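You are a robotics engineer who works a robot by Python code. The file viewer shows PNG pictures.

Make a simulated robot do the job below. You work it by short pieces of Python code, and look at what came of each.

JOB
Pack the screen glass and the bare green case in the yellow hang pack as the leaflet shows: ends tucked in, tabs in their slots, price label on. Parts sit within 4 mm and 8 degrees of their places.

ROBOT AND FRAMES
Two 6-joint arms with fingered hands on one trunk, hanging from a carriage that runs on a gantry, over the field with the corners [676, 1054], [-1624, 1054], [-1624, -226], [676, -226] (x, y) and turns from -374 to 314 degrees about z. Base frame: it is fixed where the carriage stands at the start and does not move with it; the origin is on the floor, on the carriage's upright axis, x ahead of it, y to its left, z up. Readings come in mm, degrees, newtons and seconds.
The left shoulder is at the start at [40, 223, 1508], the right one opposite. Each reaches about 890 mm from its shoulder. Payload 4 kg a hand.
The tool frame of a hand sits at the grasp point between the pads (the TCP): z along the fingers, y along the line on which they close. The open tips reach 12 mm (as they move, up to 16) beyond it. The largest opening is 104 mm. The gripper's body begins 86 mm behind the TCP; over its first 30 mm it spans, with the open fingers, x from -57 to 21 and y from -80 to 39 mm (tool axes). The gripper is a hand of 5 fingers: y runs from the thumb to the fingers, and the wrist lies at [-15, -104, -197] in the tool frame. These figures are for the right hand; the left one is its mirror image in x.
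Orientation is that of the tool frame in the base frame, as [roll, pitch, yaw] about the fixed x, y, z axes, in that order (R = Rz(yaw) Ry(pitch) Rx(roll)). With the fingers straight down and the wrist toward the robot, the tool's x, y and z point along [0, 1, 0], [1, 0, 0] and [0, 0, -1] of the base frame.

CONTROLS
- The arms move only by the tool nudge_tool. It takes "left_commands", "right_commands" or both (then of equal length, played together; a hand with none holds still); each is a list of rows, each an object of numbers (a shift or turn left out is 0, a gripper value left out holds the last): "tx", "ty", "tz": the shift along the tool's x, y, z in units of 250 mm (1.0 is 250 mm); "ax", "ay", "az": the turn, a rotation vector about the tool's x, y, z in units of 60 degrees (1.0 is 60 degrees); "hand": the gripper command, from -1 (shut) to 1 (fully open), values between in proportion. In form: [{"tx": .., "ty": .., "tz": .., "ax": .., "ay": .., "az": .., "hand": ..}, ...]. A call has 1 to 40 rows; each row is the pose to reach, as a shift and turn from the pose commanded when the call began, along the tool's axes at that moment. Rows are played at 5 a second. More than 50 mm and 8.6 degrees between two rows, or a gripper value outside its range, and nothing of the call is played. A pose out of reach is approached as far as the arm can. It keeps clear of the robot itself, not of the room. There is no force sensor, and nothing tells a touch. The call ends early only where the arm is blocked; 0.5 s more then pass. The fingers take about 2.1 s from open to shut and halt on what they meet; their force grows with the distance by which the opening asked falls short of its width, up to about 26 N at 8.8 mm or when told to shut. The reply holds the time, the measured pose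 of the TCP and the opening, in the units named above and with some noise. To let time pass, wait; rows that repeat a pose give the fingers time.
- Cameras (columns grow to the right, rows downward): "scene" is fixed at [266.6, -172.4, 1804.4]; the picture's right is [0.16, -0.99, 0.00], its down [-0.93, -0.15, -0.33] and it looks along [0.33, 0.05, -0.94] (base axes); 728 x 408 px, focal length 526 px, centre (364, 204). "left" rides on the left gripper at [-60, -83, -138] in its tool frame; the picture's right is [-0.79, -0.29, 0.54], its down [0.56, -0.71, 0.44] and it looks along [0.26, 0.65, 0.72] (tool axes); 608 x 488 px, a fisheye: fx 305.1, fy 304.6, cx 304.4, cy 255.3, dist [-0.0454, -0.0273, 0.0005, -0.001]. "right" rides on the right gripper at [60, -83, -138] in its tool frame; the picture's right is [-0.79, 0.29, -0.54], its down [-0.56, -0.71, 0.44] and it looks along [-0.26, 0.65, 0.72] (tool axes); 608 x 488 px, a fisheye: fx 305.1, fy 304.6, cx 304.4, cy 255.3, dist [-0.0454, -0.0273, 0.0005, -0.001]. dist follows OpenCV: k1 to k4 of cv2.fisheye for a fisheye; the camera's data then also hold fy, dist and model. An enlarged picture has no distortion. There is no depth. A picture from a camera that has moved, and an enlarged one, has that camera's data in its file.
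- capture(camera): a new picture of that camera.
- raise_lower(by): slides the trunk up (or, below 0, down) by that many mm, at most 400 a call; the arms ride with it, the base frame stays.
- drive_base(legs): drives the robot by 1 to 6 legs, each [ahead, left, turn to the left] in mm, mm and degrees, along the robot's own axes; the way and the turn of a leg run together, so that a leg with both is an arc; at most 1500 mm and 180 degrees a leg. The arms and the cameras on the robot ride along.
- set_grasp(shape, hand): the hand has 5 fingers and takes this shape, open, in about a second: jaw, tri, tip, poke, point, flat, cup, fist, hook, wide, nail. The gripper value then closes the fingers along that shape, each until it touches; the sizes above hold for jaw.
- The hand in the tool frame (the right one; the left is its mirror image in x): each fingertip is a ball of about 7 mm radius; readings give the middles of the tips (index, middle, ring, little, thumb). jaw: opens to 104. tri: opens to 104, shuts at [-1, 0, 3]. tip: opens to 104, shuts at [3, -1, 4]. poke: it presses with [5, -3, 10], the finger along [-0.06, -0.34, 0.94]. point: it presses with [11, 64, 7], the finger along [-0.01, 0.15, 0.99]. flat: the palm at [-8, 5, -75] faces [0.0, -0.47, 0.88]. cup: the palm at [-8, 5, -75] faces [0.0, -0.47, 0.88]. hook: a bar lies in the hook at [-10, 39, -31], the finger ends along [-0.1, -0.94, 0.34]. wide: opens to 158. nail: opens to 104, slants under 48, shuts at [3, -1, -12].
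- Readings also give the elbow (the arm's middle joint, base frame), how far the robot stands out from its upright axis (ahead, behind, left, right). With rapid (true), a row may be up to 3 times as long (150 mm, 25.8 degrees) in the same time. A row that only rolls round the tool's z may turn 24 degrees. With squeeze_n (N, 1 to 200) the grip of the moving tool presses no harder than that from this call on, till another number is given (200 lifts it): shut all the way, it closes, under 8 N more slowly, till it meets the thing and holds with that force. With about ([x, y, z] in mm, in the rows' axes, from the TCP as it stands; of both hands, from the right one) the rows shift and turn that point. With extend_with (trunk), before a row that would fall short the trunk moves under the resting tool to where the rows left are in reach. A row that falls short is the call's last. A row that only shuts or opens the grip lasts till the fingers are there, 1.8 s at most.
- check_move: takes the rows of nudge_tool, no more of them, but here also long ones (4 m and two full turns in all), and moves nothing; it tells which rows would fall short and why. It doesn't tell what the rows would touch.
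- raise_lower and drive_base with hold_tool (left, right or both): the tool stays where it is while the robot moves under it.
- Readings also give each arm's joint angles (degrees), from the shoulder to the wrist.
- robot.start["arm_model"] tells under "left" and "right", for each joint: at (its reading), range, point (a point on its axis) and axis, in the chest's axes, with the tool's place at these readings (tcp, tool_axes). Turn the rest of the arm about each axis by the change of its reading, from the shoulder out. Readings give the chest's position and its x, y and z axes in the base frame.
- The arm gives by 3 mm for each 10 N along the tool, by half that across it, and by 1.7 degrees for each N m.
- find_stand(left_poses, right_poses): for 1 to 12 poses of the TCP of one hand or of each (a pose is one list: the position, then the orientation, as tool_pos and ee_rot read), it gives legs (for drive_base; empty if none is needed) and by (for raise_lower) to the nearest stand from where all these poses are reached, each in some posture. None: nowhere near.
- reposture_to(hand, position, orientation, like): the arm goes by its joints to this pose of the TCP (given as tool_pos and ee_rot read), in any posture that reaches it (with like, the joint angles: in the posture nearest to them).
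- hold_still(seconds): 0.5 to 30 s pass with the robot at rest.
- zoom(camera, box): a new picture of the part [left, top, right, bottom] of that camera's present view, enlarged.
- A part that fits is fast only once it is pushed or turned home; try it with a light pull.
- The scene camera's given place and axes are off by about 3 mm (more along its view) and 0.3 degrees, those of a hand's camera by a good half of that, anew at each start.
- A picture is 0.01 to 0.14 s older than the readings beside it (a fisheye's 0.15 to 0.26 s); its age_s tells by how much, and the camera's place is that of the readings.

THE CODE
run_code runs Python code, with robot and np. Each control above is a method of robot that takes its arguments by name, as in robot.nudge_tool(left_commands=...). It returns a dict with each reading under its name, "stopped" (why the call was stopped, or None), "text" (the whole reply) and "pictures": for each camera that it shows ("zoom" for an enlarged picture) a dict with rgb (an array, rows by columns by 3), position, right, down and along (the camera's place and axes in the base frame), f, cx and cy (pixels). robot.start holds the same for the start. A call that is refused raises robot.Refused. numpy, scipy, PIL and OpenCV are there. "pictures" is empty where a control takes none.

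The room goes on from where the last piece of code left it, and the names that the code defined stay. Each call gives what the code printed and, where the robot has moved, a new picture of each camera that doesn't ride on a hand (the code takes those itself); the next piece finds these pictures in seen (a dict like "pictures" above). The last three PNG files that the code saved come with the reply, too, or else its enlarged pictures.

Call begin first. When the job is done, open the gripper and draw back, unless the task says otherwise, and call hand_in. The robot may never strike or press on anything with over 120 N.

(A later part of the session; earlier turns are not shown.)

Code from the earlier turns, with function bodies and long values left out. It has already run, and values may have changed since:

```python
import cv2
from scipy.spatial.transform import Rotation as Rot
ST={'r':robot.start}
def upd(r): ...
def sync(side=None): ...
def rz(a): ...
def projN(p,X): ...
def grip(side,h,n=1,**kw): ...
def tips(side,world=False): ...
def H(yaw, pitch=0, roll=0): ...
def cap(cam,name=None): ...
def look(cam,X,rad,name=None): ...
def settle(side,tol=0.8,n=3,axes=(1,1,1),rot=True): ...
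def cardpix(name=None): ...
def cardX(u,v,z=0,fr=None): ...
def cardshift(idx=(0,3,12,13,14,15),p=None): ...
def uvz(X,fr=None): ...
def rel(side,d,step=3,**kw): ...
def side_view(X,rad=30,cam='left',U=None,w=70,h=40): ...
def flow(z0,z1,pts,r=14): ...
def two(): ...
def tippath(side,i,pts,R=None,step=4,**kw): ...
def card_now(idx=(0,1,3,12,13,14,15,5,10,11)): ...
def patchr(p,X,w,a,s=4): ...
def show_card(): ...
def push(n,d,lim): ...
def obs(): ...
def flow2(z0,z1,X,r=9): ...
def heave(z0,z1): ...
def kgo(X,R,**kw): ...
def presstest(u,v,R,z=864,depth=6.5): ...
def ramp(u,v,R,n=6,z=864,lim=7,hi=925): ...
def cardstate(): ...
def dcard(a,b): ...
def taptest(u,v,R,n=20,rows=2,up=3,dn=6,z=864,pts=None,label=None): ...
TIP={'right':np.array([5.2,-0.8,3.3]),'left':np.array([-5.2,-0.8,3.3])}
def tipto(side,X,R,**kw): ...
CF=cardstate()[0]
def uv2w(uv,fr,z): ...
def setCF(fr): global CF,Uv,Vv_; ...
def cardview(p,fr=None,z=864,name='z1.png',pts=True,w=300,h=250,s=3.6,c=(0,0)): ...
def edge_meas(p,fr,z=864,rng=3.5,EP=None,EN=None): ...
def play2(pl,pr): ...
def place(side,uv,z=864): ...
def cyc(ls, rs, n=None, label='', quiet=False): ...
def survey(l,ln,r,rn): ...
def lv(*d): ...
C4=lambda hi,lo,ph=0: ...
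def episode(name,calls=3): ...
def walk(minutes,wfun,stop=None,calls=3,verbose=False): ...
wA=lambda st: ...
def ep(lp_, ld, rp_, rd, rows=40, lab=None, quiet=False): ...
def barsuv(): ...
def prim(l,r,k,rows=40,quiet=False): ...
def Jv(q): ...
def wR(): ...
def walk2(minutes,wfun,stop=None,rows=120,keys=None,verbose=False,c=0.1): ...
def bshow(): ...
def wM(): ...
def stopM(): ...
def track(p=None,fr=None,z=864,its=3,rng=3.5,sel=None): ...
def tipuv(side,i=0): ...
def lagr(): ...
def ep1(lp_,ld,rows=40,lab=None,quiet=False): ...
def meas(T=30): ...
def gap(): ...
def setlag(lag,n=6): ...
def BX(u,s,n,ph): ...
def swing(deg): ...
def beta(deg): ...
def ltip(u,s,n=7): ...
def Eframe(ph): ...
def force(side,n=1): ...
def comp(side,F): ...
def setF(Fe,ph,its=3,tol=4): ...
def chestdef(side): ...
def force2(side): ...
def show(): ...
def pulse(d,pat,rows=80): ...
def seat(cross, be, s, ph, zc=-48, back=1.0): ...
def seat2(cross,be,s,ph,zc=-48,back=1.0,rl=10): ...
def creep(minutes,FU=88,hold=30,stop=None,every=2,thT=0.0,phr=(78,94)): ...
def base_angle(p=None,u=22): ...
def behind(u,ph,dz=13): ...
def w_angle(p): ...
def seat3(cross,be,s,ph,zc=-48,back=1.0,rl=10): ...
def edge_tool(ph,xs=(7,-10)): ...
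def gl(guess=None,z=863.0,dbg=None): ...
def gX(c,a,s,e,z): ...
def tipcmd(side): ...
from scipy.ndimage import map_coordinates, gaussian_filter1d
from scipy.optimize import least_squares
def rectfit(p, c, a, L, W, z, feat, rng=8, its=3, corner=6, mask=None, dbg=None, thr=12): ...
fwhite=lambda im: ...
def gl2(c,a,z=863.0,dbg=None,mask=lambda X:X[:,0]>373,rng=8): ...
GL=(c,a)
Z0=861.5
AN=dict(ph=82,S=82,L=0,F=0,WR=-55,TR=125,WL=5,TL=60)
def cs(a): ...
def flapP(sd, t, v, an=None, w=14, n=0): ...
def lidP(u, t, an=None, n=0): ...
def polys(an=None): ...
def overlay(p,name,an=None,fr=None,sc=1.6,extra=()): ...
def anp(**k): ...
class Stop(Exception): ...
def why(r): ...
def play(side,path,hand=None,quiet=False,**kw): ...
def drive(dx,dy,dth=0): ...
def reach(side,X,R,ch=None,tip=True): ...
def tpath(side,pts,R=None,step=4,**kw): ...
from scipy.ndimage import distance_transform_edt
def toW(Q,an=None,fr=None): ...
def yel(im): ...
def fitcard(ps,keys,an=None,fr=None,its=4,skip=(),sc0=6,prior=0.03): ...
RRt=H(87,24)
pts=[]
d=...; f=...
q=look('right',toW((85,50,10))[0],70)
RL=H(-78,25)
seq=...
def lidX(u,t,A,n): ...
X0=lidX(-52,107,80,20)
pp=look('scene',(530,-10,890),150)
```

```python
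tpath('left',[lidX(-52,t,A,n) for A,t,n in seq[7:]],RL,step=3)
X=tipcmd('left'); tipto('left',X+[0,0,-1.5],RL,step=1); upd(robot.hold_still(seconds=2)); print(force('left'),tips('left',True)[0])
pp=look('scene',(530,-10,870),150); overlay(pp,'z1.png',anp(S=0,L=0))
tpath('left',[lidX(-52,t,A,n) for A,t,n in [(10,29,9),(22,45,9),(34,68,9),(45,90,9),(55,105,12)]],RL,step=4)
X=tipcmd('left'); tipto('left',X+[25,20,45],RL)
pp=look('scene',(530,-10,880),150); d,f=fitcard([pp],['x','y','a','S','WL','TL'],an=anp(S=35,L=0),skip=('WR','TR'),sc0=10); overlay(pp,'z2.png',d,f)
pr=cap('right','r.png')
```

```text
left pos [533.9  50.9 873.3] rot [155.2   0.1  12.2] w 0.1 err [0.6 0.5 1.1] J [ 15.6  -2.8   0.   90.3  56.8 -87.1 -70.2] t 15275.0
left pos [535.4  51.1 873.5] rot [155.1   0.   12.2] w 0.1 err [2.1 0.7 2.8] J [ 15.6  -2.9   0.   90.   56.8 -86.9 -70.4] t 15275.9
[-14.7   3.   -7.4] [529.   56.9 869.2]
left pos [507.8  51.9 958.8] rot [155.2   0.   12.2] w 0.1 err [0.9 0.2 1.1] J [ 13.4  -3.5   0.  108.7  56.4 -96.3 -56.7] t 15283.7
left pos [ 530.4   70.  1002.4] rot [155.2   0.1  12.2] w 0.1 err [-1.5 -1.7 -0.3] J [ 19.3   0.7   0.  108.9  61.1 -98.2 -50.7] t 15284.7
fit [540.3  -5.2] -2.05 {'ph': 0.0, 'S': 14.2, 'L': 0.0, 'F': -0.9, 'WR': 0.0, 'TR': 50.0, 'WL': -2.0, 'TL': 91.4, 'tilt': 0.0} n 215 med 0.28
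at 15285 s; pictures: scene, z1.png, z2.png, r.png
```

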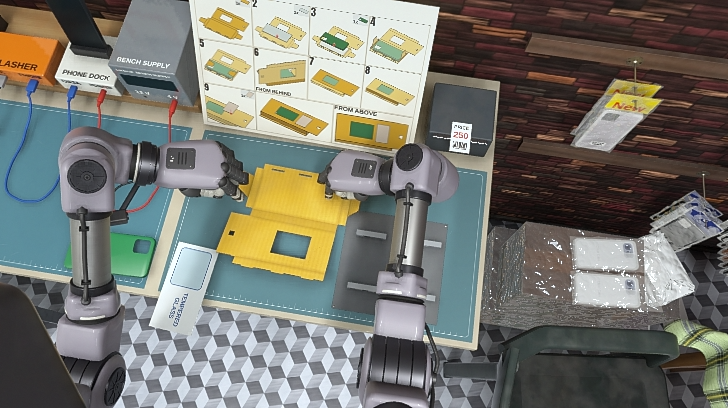

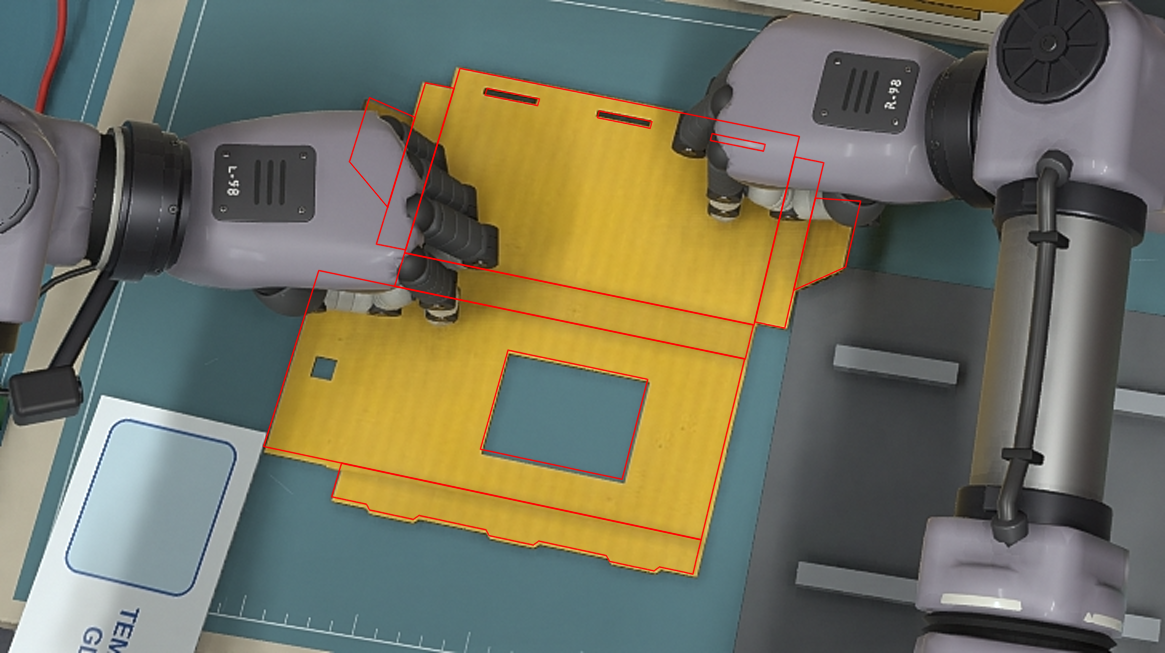

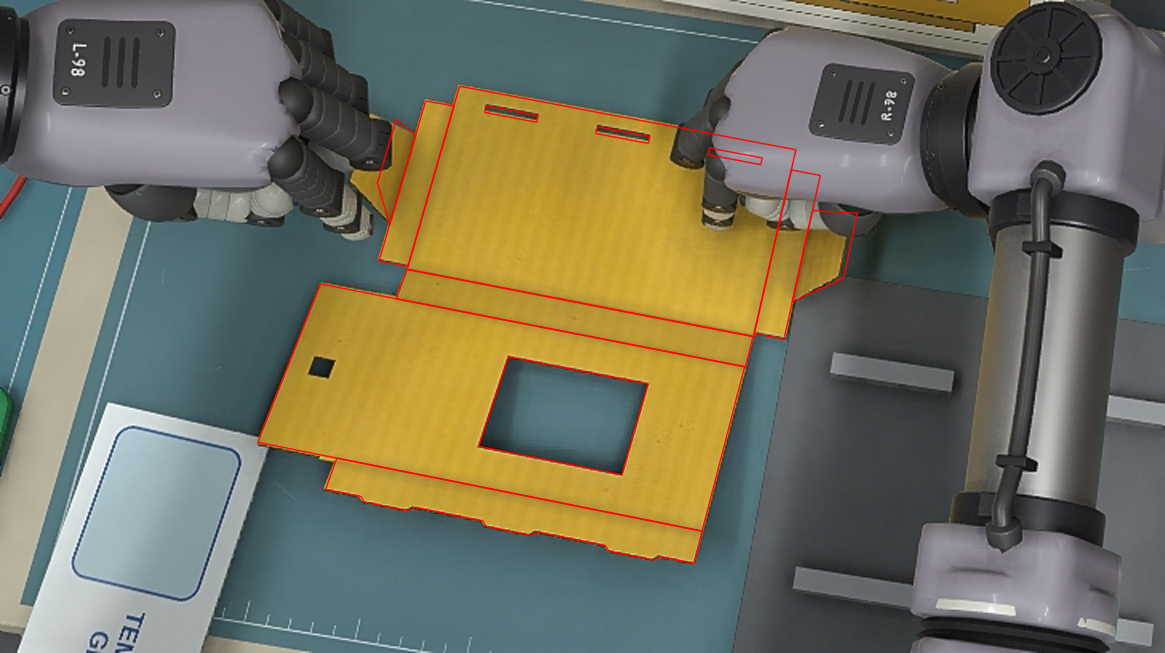

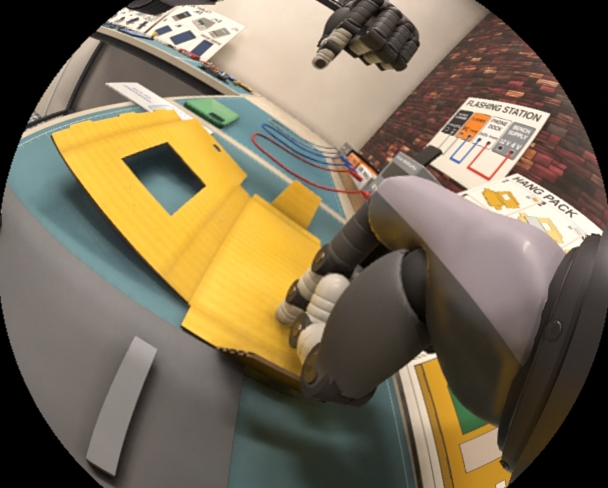

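```python
d['TL']=66; AN.update(d); setCF(f)
RL=H(-85,35)
Xh=toW((5,52,0))[0]; Xh[2]=868.8; print(reach('left',Xh,RL))
tipto('left',Xh+[0,25,70],RL); tipto('left',Xh+[0,0,8],RL,step=12); settle('left'); tipto('left',Xh+[0,0,-1.5],RL,step=2); print(force('left',2),tips('left',True)[0])
X=tipcmd('right'); tipto('right',X+[0,0,12],RRt,step=2,quiet=True); tipto('right',X+[0,0,50],RRt,step=8,quiet=True); tipto('right',[590,-190,960],H(87,15))
pp=look('scene',(560,-30,870),130); q=look('right',toW((90,50,10))[0],70)
d,f=fitcard([pp],['x','y','a','S','WR','TR','tilt'],an=anp(WR=-10,TR=75,tilt=0.5),skip=('WL','TL')); overlay(pp,'z1.png',d,f); overlay(q,'z2.png',d,f)
```

```text
([33, -5, 0, 58, 68, -83, -87], 0.0)
left pos [597.3  14.1 943.7] rot [145.2   0.    5.1] w 0.1 err [ 0.1 -0.5  1.7] J [ 31.1  -2.7   0.   74.4  68.6 -89.4 -73.4] t 15286.1
left pos [598.4 -10.4 880.9] rot [145.2  -0.1   5.2] w 0.1 err [ 1.2 -0.   0.9] J [ 32.7  -5.    0.   60.4  67.  -83.7 -84.5] t 15287.9
left pos [595.6 -10.3 873.3] rot [145.2   0.    5.2] w 0.1 err [-1.6  0.1  2.8] J [ 32.6  -4.9   0.   59.1  67.2 -83.1 -85.9] t 15291.2
[  9.9   4.3 -12.3] [590.7 -12.9 870.3]
right pos [ 595.2 -192.   965.1] rot [164.8   0.  176.7] w 0.0 err [ 0.  -1.6  1.7] J [  35.2   10.3    0.    80.2   64.  -104.4  -68.6] t 15295.9
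fit [539.9  -3.9] -1.8 {'ph': 0.0, 'S': 13.8, 'L': 0.0, 'F': -0.9, 'WR': -4.4, 'TR': 59.3, 'WL': -2.0, 'TL': 66.0, 'tilt': 0.4} n 206 med 0.23
at 15296 s; pictures: scene, z1.png, z2.png
```

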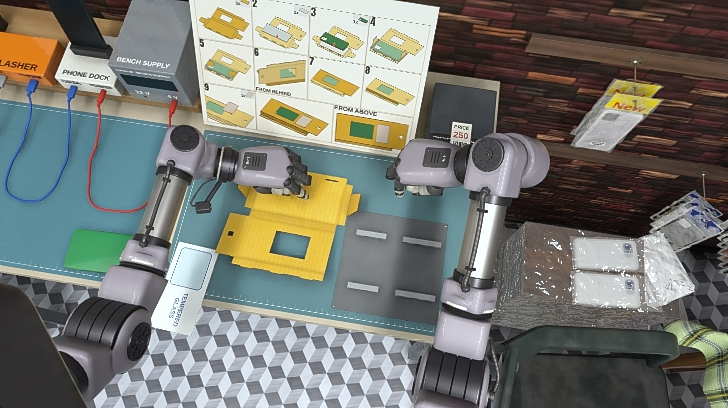

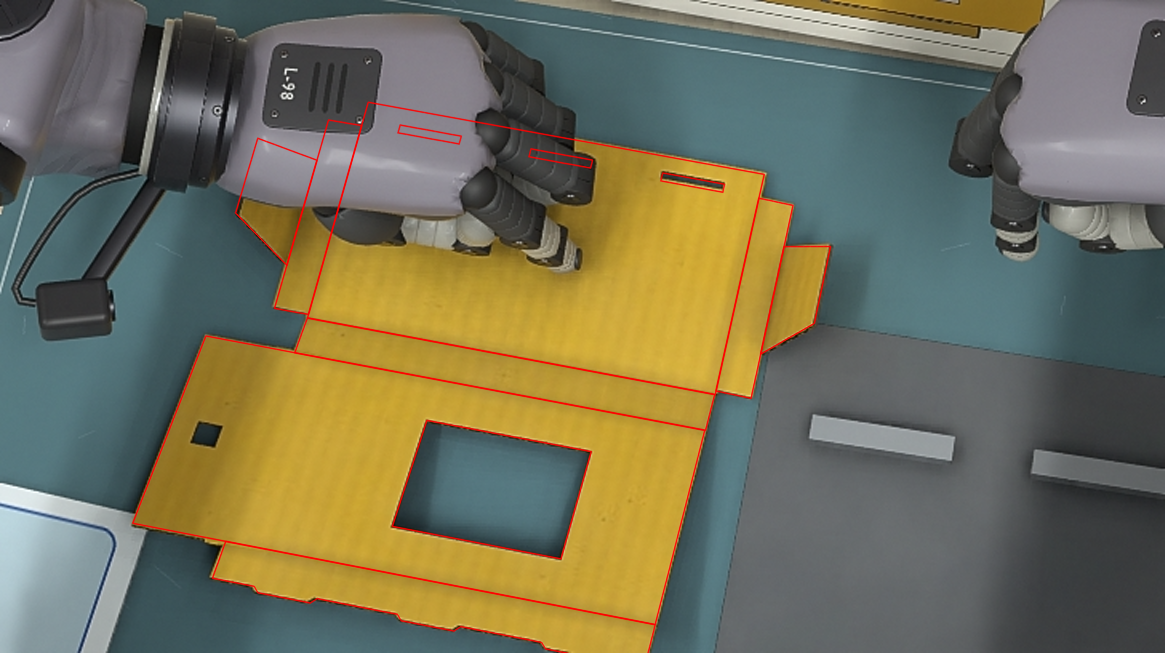

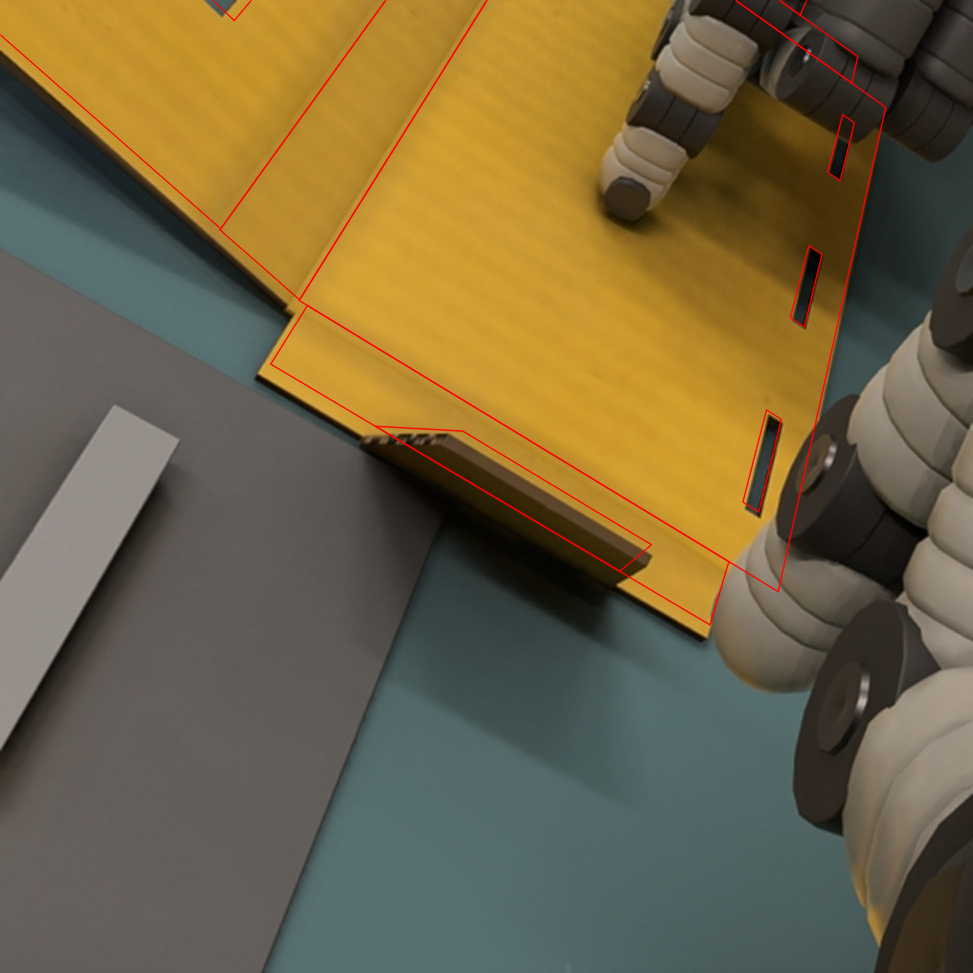

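```python
AN.update(d); AN.update(tilt=0,WR=0,TR=55); setCF(f)
upd(robot.set_grasp(shape='tri',hand='right')); grip('right',-0.55,4); print(tips('right'),ST['r']['right_grip_width'])
TIP['right']=np.array([-1.,0,3])
Rp=H(90+CF[1],27)
def pinchX(sd,W,A,t=26,v=50): return toW(flapP(sd,t,v,anp(**{'W'+sd:W,'T'+sd:A-W})))[0]
X=pinchX('R',0,58); print(X,reach('right',X,Rp))
tipto('right',X-Rp.apply([0,0,35]),Rp); tipto('right',X,Rp,step=5); settle('right')
q=look('right',X,60,'z1.png'); print(tips('right',True))
```

```text
[[  6.9  19.    4.4]
 [ -9.7  19.4   3.8]
 [-25.9  -6.7 -55.2]
 [-42.1  -8.6 -62. ]
 [ -0.4 -19.6   3.2]] 23.4
[ 586.6 -111.7  883.5] ([32, 4, 0, 67, 68, -94, -82], 0.0)
right pos [ 584.  -129.4  919.3] rot [153.4   0.2 178. ] w 23.4 err [-1.  -0.5  1.9] J [ 31.5   6.4   0.   73.3  70.2 -96.7 -76.7] t 15300.3
right pos [ 586.6 -111.6  886.9] rot [152.7  -0.1 178.3] w 23.4 err [1.1 1.4 0.7] J [ 32.2   4.3   0.   66.4  68.2 -93.8 -82.2] t 15302.3
[[ 577.7  -95.8  891.3]
 [ 594.9  -95.2  891.8]
 [ 609.6 -145.9  932.2]
 [ 625.7 -151.2  937.4]
 [ 584.5 -129.9  874.5]]
at 15304 s; pictures: scene, z1.png
```

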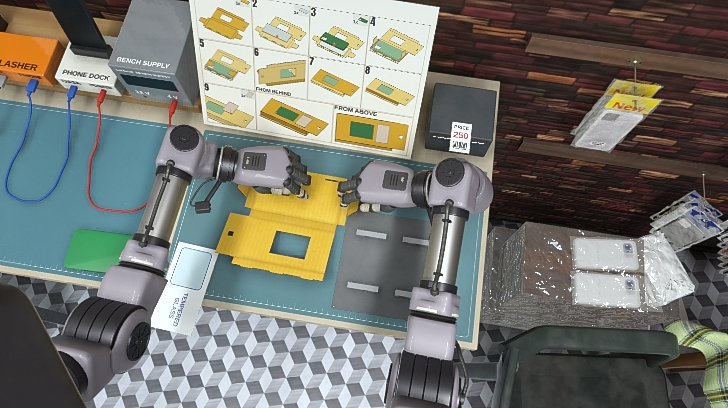

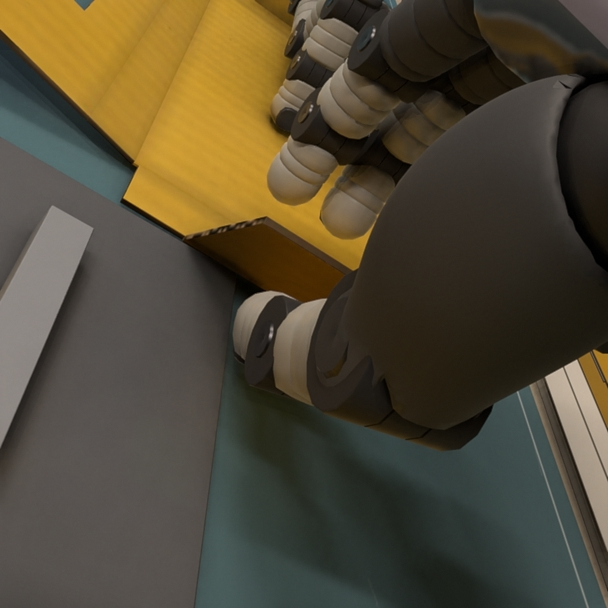

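```python
grip('right',-1,4,squeeze_n=15); print(ST['r']['right_grip_width'],tips('right'))
q=look('right',X,60); overlay(q,'z1.png',anp(WR=0,TR=60))
tpath('right',[pinchX('R',W,60) for W in np.arange(0,33,4)],Rp,step=1.5)
upd(robot.hold_still(seconds=0.5))
q=look('right',X,60); overlay(q,'z2.png',anp(WR=32,TR=28)); print(force('left'),force('right'),ST['r']['right_grip_width'])
grip('right',-0.55,4)
Xn=tipcmd('right'); tipto('right',Xn-Rp.apply([0,0,35]),Rp,step=6,quiet=True); tipto('right',[590,-190,960],H(87,15))
pp=look('scene',(560,-30,870),130); q=look('right',toW((90,50,10))[0],70)
d,f=fitcard([pp],['x','y','a','S','WR','TR'],an=anp(WR=15,TR=45,tilt=0),skip=('WL','TL')); overlay(q,'z3.png',d,f)
```

```text
0.0 [[  5.9   4.7   4.7]
 [-10.7   5.    3.1]
 [-24.8  -7.5 -62.3]
 [-41.8  -9.  -67. ]
 [  0.   -6.7   3.2]]
right pos [ 586.9 -109.5  893.5] rot [152.9  -0.1 178.2] w 0.0 err [ 1.3  0.6 -0.6] J [ 32.    4.    0.   68.1  68.  -94.3 -80.7] t 15307.7
[  8.8   4.9 -14.1] [-9.2 -3.   0.8] 0.0
right pos [ 590.1 -191.4  964.4] rot [164.9   0.  176.6] w 24.4 err [ 1.1 -0.7  1.5] J [  34.2   10.4    0.    81.6   64.2 -104.4  -68.1] t 15312.9
fit [542.   -3.8] -1.84 {'ph': 0.0, 'S': 13.0, 'L': 0.0, 'F': -0.9, 'WR': 1.5, 'TR': 59.7, 'WL': -2.0, 'TL': 66.0, 'tilt': 0.0} n 206 med 0.23
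at 15313 s; pictures: scene, z1.png, z2.png, z3.png
```

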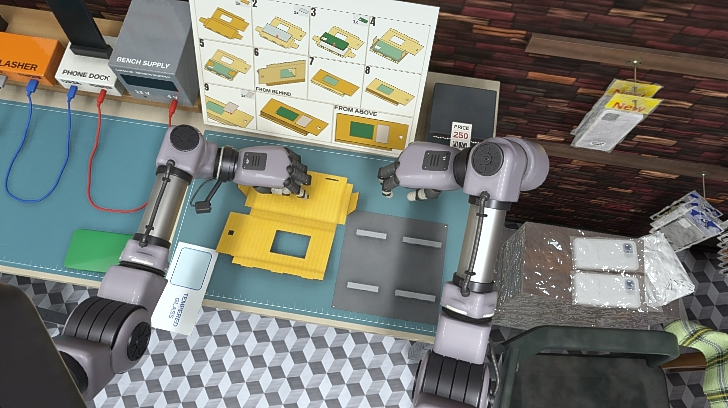

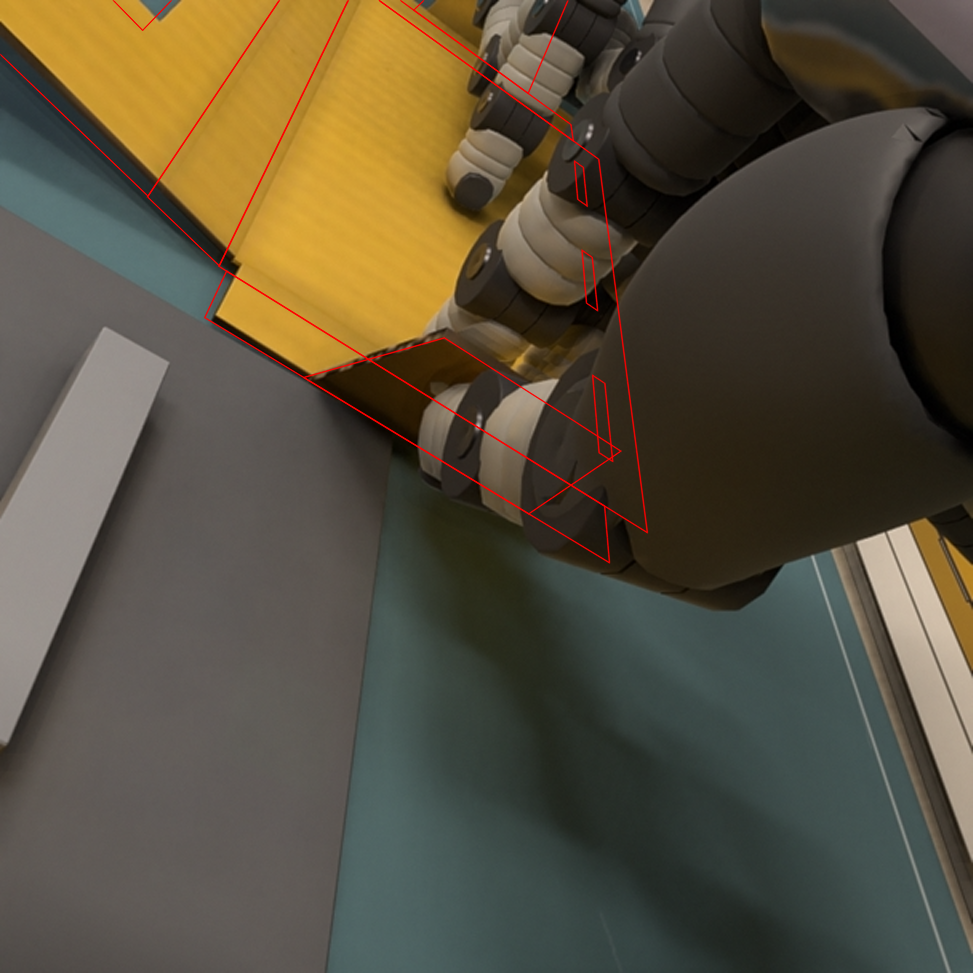

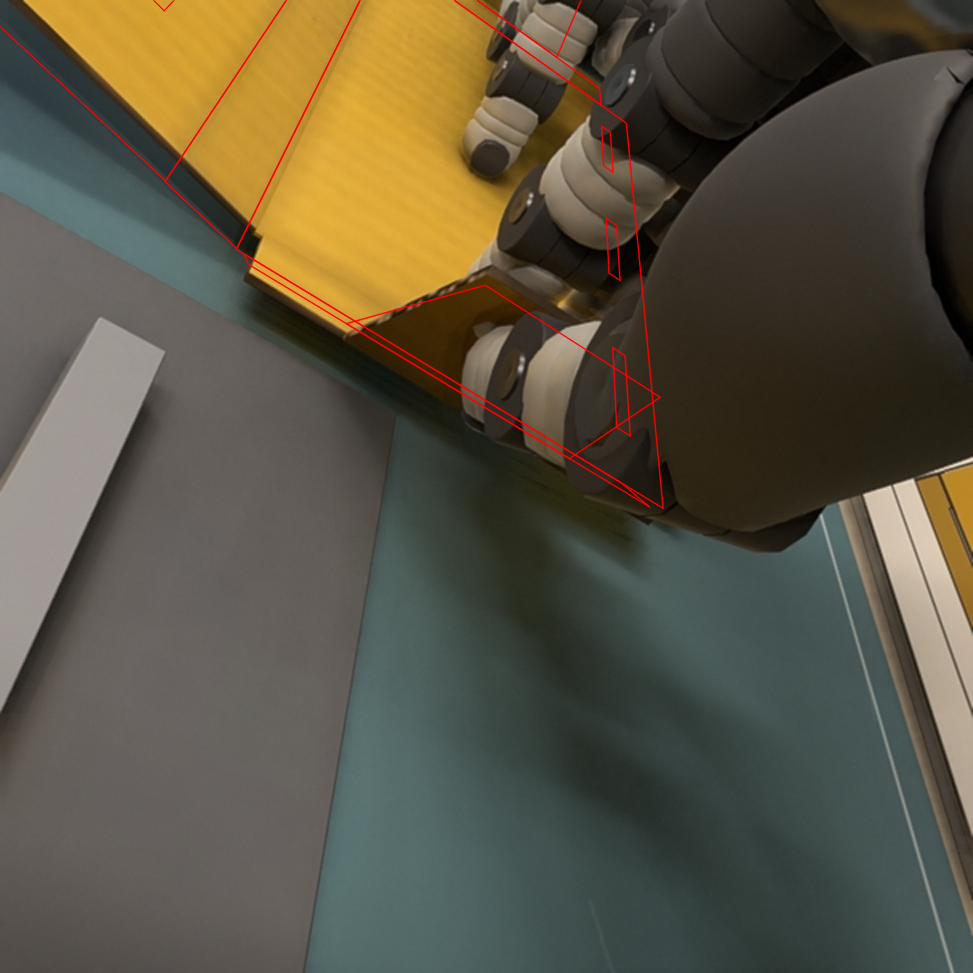

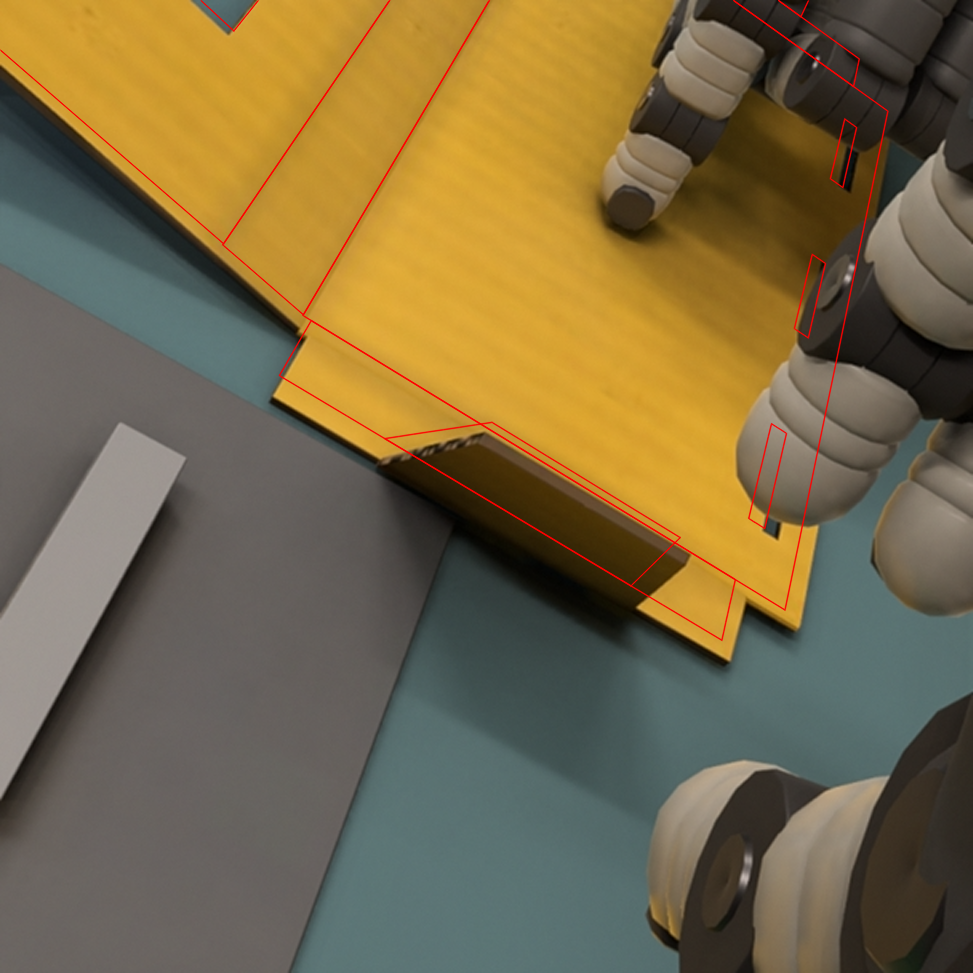

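```python
AN.update(d); setCF(f)
X=tipcmd('left'); tipto('left',X+[0,0,25],RL,step=2.5,quiet=True); tipto('left',X+[0,10,70],RL,step=10,quiet=True); tipto('left',[570,190,990],H(-85,20))
pp=look('scene',(540,-0,870),150); q=look('right',toW((60,50,10))[0],100); ql=look('left',toW((-60,50,10))[0],100)
d,f=fitcard([pp],['x','y','a','S','ph','WR','TR','WL','TL'],an=anp(ph=13,S=14)); overlay(pp,'z1.png',d,f); overlay(q,'z2.png',d,f); overlay(ql,'z3.png',d,f)
print(gl2(*GL))
```

```text
left pos [569.6 192.8 993. ] rot [159.8   0.2   5.2] w 0.1 err [-5.5  2.  -0.4] J [  30.1   17.5    0.    89.8   76.2 -101.8  -61.7] t 15318.4
fit [541.6  -3.9] -1.8 {'ph': 15.1, 'S': 14.6, 'L': 0.0, 'F': -0.9, 'WR': -1.7, 'TR': 62.4, 'WL': 6.8, 'TL': 61.5, 'tilt': 0.0} n 262 med 0.23
(array([384.9, 165.7]), np.float64(-3.9054733637904064), {'f': (33, 0.0), 'b': (0, None), 'l': (29, 0.0), 'r': (28, -0.0)})
at 15318 s; pictures: scene, z1.png, z2.png, z3.png
```

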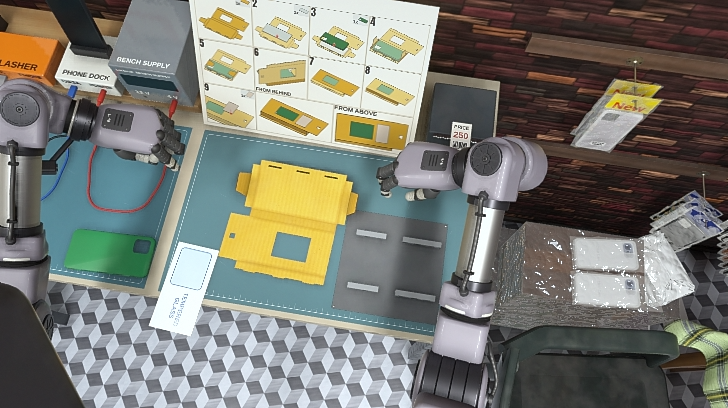

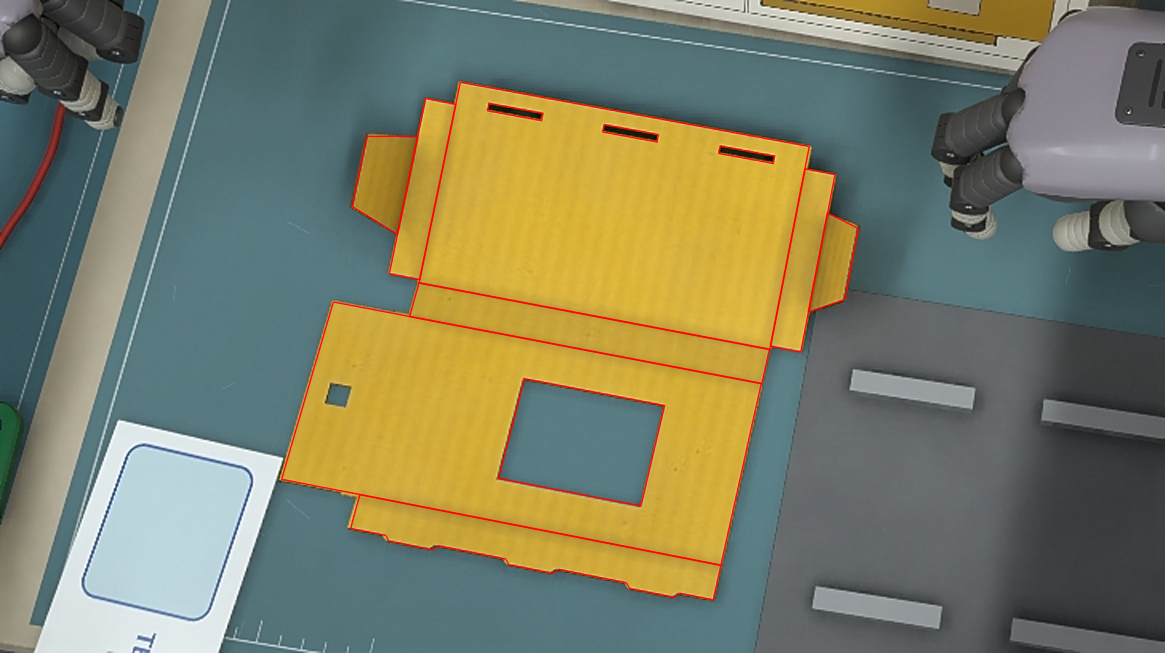

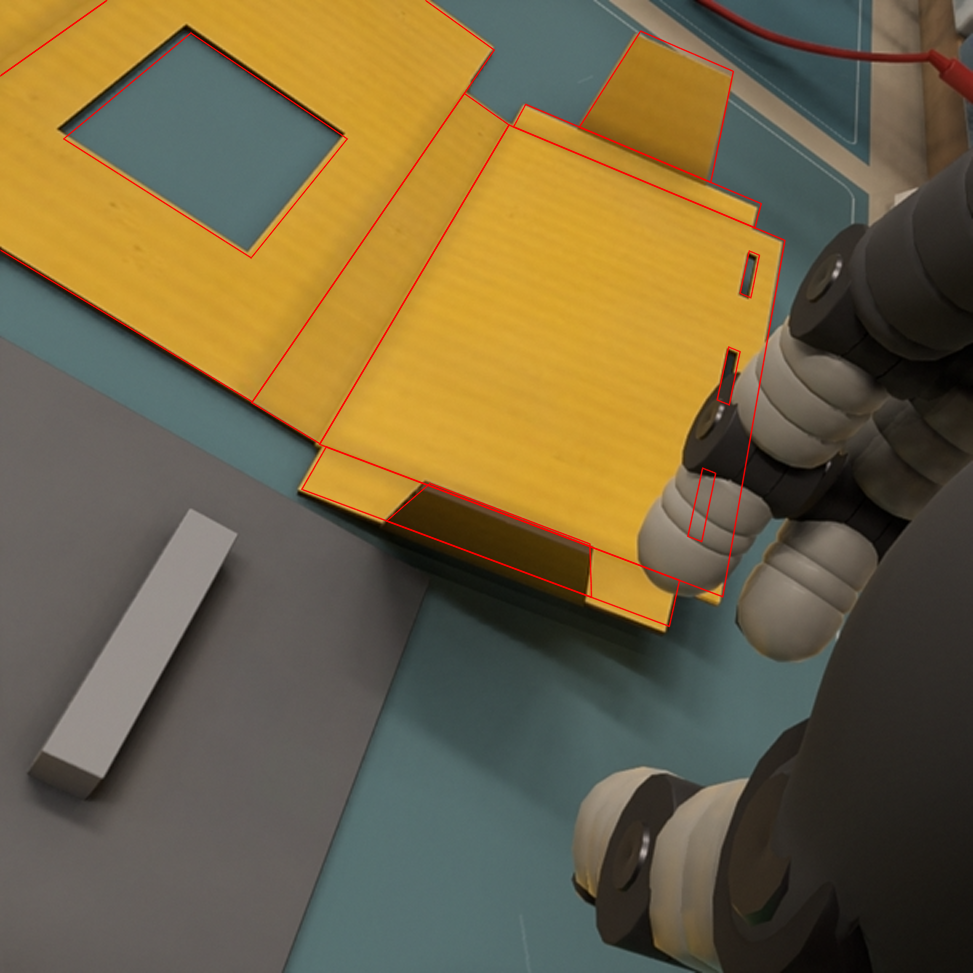

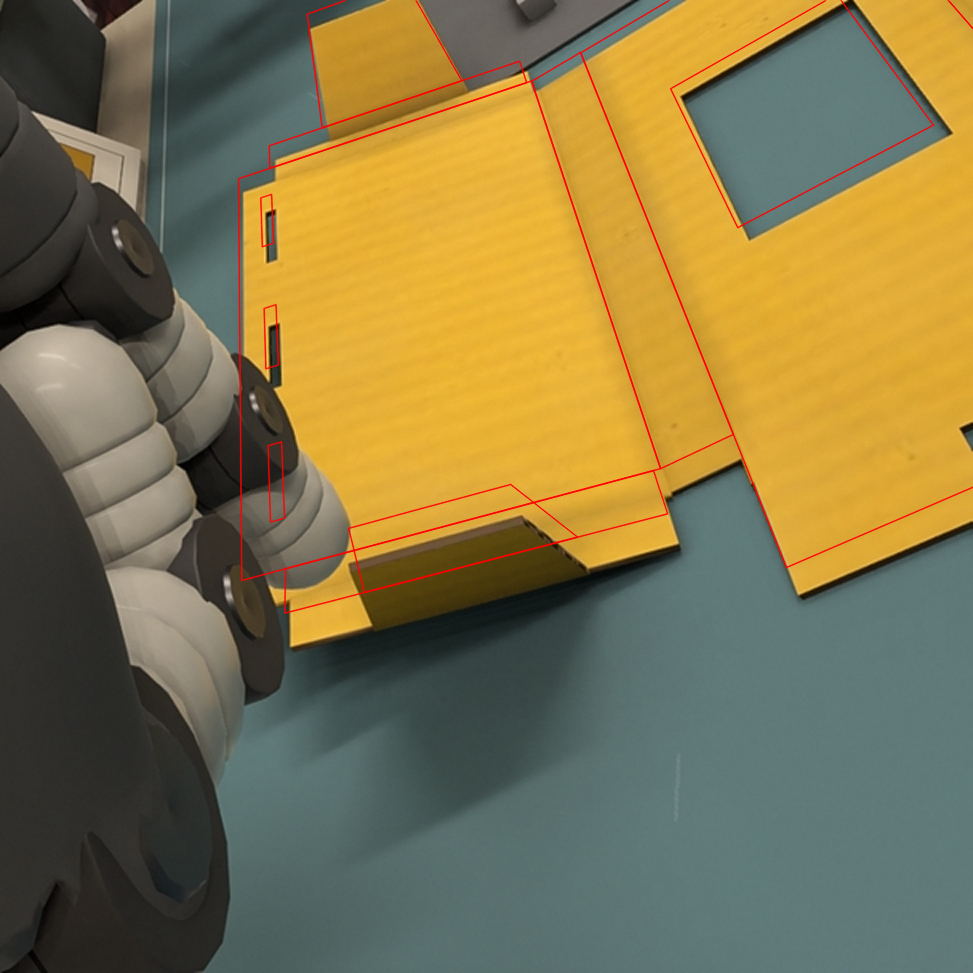

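```python
AN.update(d); setCF(f)
for cy in (250,290,330):
  for cx in (0,30):
    ch=(np.array([cx,cy,1328.]),Rot.identity())
    print(cx,cy,reach('right',(341,168,862),H(86,0),ch),reach('right',(341,168,950),H(86,0),ch),reach('right',(460,110,950),H(42,0),ch),reach('right',(592,43,870),H(-2,0),ch),reach('right',(592,43,950),H(-2,0),ch))
```

```text
0 250 ([-4, -22, 0, 118, 16, -112, -82], 0.0) ([-4, -23, 0, 131, 21, -115, -76], 40.9) ([9, -16, 0, 120, 9, -101, -39], 0.0) ([19, -10, 0, 85, -11, -68, 3], 0.0) ([23, -11, 0, 95, -12, -81, 1], 0.0)
30 250 ([-9, -23, 0, 123, 16, -113, -83], 4.5) ([-9, -15, 0, 137, 35, -115, -68], 44.5) ([5, -18, 0, 125, 7, -103, -42], 0.0) ([14, -11, 0, 92, -12, -70, 2], 0.0) ([19, -13, 0, 101, -13, -83, -1], 0.0)
0 290 ([-4, -12, 0, 121, 27, -112, -76], 0.0) ([-3, -2, 0, 134, 47, -115, -58], 28.4) ([9, -5, 0, 122, 19, -101, -34], 0.0) ([19, -4, 0, 86, -5, -69, 2], 0.0) ([23, -5, 0, 96, -6, -82, 1], 0.0)
30 290 ([-9, -14, 0, 125, 25, -113, -78], 0.0) ([-7, -1, 0, 139, 48, -115, -57], 28.8) ([5, -6, 0, 127, 18, -103, -34], 0.0) ([14, -5, 0, 93, -6, -71, 2], 0.0) ([19, -5, 0, 103, -6, -85, 1], 0.0)
0 330 ([-5, -1, 0, 122, 38, -110, -70], 0.0) ([-1, 7, 0, 135, 53, -115, -53], 12.3) ([8, 6, 0, 122, 29, -99, -29], 0.0) ([19, 2, 0, 87, 0, -69, 2], 0.0) ([23, 2, 0, 96, 1, -82, 2], 0.0)
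30 330 ([-10, -1, 0, 127, 38, -110, -71], 0.0) ([-6, 7, 0, 140, 53, -115, -52], 10.7) ([3, 7, 0, 128, 30, -99, -27], 0.0) ([14, 2, 0, 94, 1, -71, 2], 0.0) ([19, 2, 0, 103, 1, -85, 2], 0.0)
at 15318 s; pictures: none, as the robot has not moved
```

```python
for cz in (1380,1420):
  for cx,cy in ((0,320),(30,320),(0,360)):
    ch=(np.array([cx,cy,cz]),Rot.identity())
    print(cz,cx,cy,reach('right',(341,168,862),H(86,0),ch),reach('right',(341,168,950),H(86,0),ch),reach('right',(460,110,950),H(42,0),ch),reach('right',(592,43,870),H(-2,0),ch))
```

```text
1380 0 320 ([-6, -4, 0, 114, 34, -102, -77], 0.0) ([-3, -3, 0, 127, 38, -115, -67], 2.9) ([4, 2, 0, 116, 26, -91, -34], 0.0) ([18, 0, 0, 78, -1, -60, 2], 0.0)
1380 30 320 ([-11, -4, 0, 118, 34, -102, -78], 0.0) ([-8, -3, 0, 132, 38, -115, -67], 3.5) ([0, 3, 0, 122, 26, -91, -34], 0.0) ([13, 0, 0, 86, -1, -62, 2], 0.0)
1380 0 360 ([-7, 6, 0, 114, 43, -100, -75], 0.0) ([-4, 9, 0, 128, 50, -110, -61], 0.0) ([4, 12, 0, 116, 35, -88, -31], 0.0) ([19, 5, 0, 78, 5, -59, 1], 0.0)
1420 0 320 ([-6, -3, 0, 106, 34, -96, -81], 0.0) ([-5, -4, 0, 121, 35, -110, -72], 0.0) ([3, 2, 0, 111, 26, -84, -37], 0.0) ([19, 0, 0, 70, -1, -52, 2], 0.0)
1420 30 320 ([-11, -3, 0, 111, 34, -96, -82], 0.0) ([-10, -5, 0, 126, 35, -110, -73], 0.0) ([-2, 2, 0, 116, 26, -85, -37], 0.0) ([13, 0, 0, 78, -1, -54, 2], 0.0)
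1420 0 360 ([-7, 5, 0, 107, 42, -95, -80], 0.0) ([-6, 7, 0, 122, 46, -106, -68], 0.0) ([2, 11, 0, 111, 34, -82, -35], 0.0) ([19, 5, 0, 70, 5, -52, 0], 0.0)
at 15318 s; pictures: none, as the robot has not moved
```

```python
tipto('left',[480,190,1010],H(-75,20),quiet=True)
tipto('right',[480,-170,960],H(86,10),quiet=True)
upd(robot.raise_lower(by=80)); sync()
drive(-20,338)
c,a,info=gl2(*GL); print(c,a,info); GL=(c,a)
Rg=H(90+a,0)
Xg=gX(c,a,-44,0,861.9); print(Xg)
grip('right',1,6,squeeze_n=10); print(tips('right'))
tipto('right',[400,168,980],H(90+a,8)); tipto('right',Xg+[0,0,45],Rg); settle('right')
q=look('right',Xg,110,'z1.png'); print(tips('right',True))
```

```text
['robot x, y, heading: [7.7, 341.6, -0.2]', 'chest position: [11.0, 339.7, 1408.6]'] []
left pos [ 463.2  537.7 1093.3] rot [160.1   0.1  15.1] w 0.1 err [0. 0. 0.] J [ 11.1  28.5   0.  119.1  80.8 -87.9 -43.3] t 15325.0
right pos [ 460.3  178.7 1041.3] rot [169.9   0.2 175.9] w 24.4 err [0. 0. 0.] J [  15.8    8.7    0.   112.4   60.9 -109.7  -56.1] t 15325.0
[384.9 165.6] -3.8427404658655546 {'f': (21, 0.0), 'b': (0, None), 'l': (0, -2.0), 'r': (28, -0.0)}
[341.  168.6 861.9]
[[ 11.2  58.    3.4]
 [ -9.9  59.6   4.2]
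 [-26.4  -6.9 -56.1]
 [-41.8 -10.5 -61.4]
 [ -0.2 -59.3   2.4]]
right pos [398.5 160.8 981.3] rot [172.1   0.1 176.2] w 97.6 err [-0.5 -6.9 -1.7] J [   2.7   11.4    0.   117.8   59.  -104.3  -61.9] t 15332.2
right pos [337.9 164.8 908.4] rot [-180.     0.   176.3] w 97.6 err [-2.1 -3.8 -1.5] J [  -8.     2.     0.   118.2   40.2 -103.4  -74.1] t 15333.4
[[333.7 227.1 907.8]
 [354.8 227.4 907. ]
 [367.2 160.  967.4]
 [382.4 155.5 972.6]
 [337.7 109.3 909. ]]
at 15336 s; pictures: scene, z1.png
```

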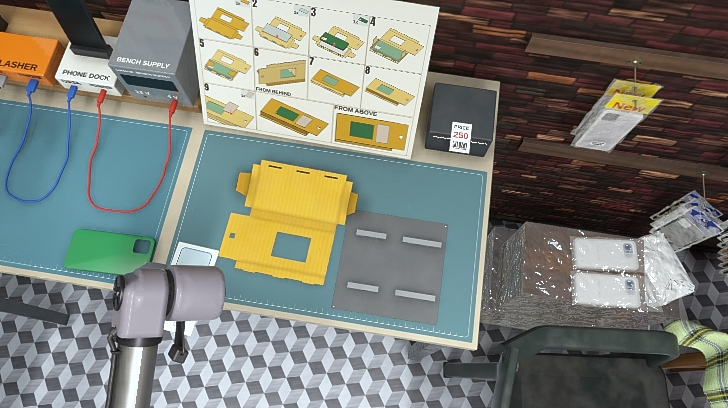

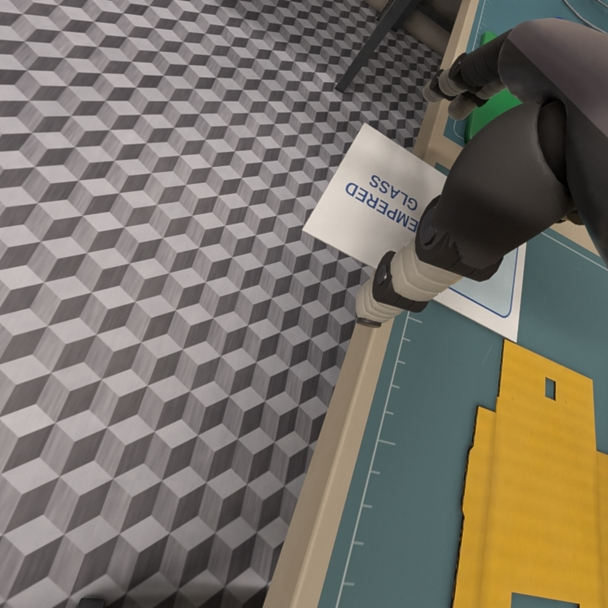

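```python
grip('right',0.78,3); t=tips('right'); print(t,ST['r']['right_grip_width'])
zf=(t[0,2]+t[1,2])/2; pit=np.degrees((zf-t[4,2])/(t[0,1]-t[4,1])); print(pit)
Rg=H(90+a,pit); TIP['right']=np.array([-0.5,0,(zf+t[4,2])/2])
Xg=gX(c,a,-47.5,0,861.9)
tipto('right',Xg+[0,0,15],Rg,step=10,quiet=True); settle('right'); print(tips('right',True)[[0,1,4]])
tipto('right',Xg,Rg,step=3,quiet=True); settle('right',0.6); print(tips('right',True)[[0,1,4]])
q=look('right',Xg,90,'z1.png')
```

```text
[[ 10.6  52.    5.1]
 [-10.   53.4   3.7]
 [-26.4  -6.9 -56.1]
 [-41.8 -10.5 -61.4]
 [ -0.5 -54.9   3. ]] 94.2
0.7503656811816208
[[330.6 221.4 877. ]
 [351.3 221.3 878.3]
 [333.9 113.8 877.3]]
[[331.  222.  861. ]
 [351.6 221.9 862.5]
 [333.5 115.1 861.6]]
at 15344 s; pictures: scene, z1.png
```

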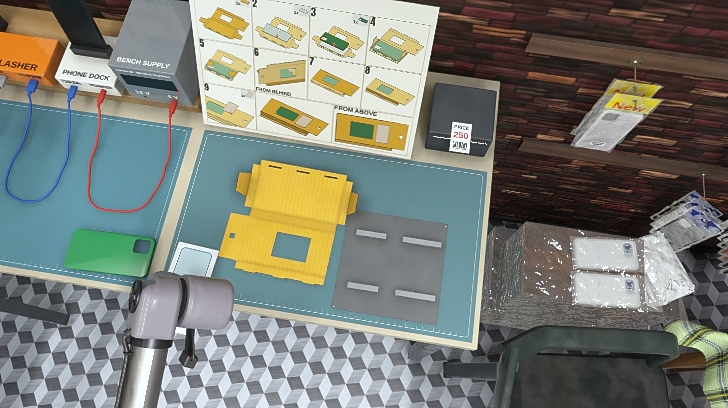

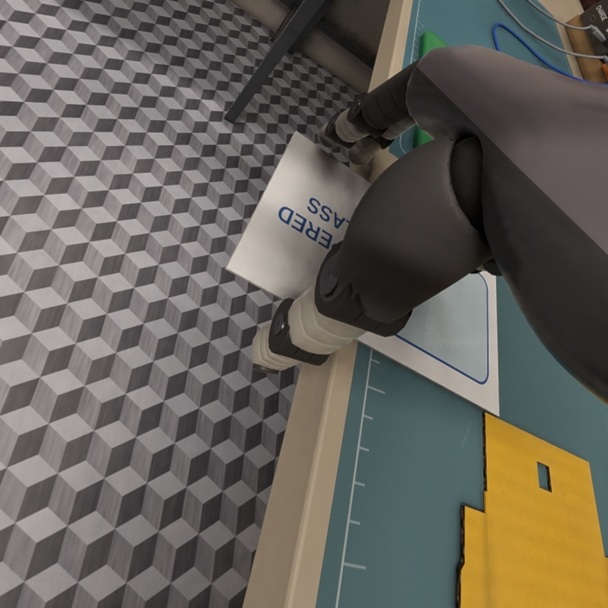

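```python
grip('right',0.55,3,squeeze_n=10); print(ST['r']['right_grip_width'])
grip('right',-1,4,squeeze_n=10); print(ST['r']['right_grip_width'],tips('right')[[0,1,4]],tips('right',True)[[0,1,4]])
q=look('right',Xg+[20,0,0],90,'z1.png')
rel('right',[-3,0,3],step=1.5); rel('right',[-3,0,4],step=2); upd(robot.hold_still(seconds=0.5))
print(ST['r']['right_grip_width'],tips('right')[[0,1,4]])
q=look('right',Xg+[20,0,0],90,'z2.png')
look('scene',(430,160,865),70,'z3.png');
```

```text
83.9
72.7 [[  9.9  43.7   3.5]
 [ -9.8  44.7   4.5]
 [  0.6 -44.    3.2]] [[330.9 213.6 862.5]
 [350.6 213.3 861.6]
 [334.1 125.5 861.9]]
72.6 [[  9.9  43.7   3.5]
 [ -9.8  44.7   4.5]
 [  0.6 -44.    3.2]]
at 15350 s; pictures: scene, z1.png, z2.png, z3.png
```

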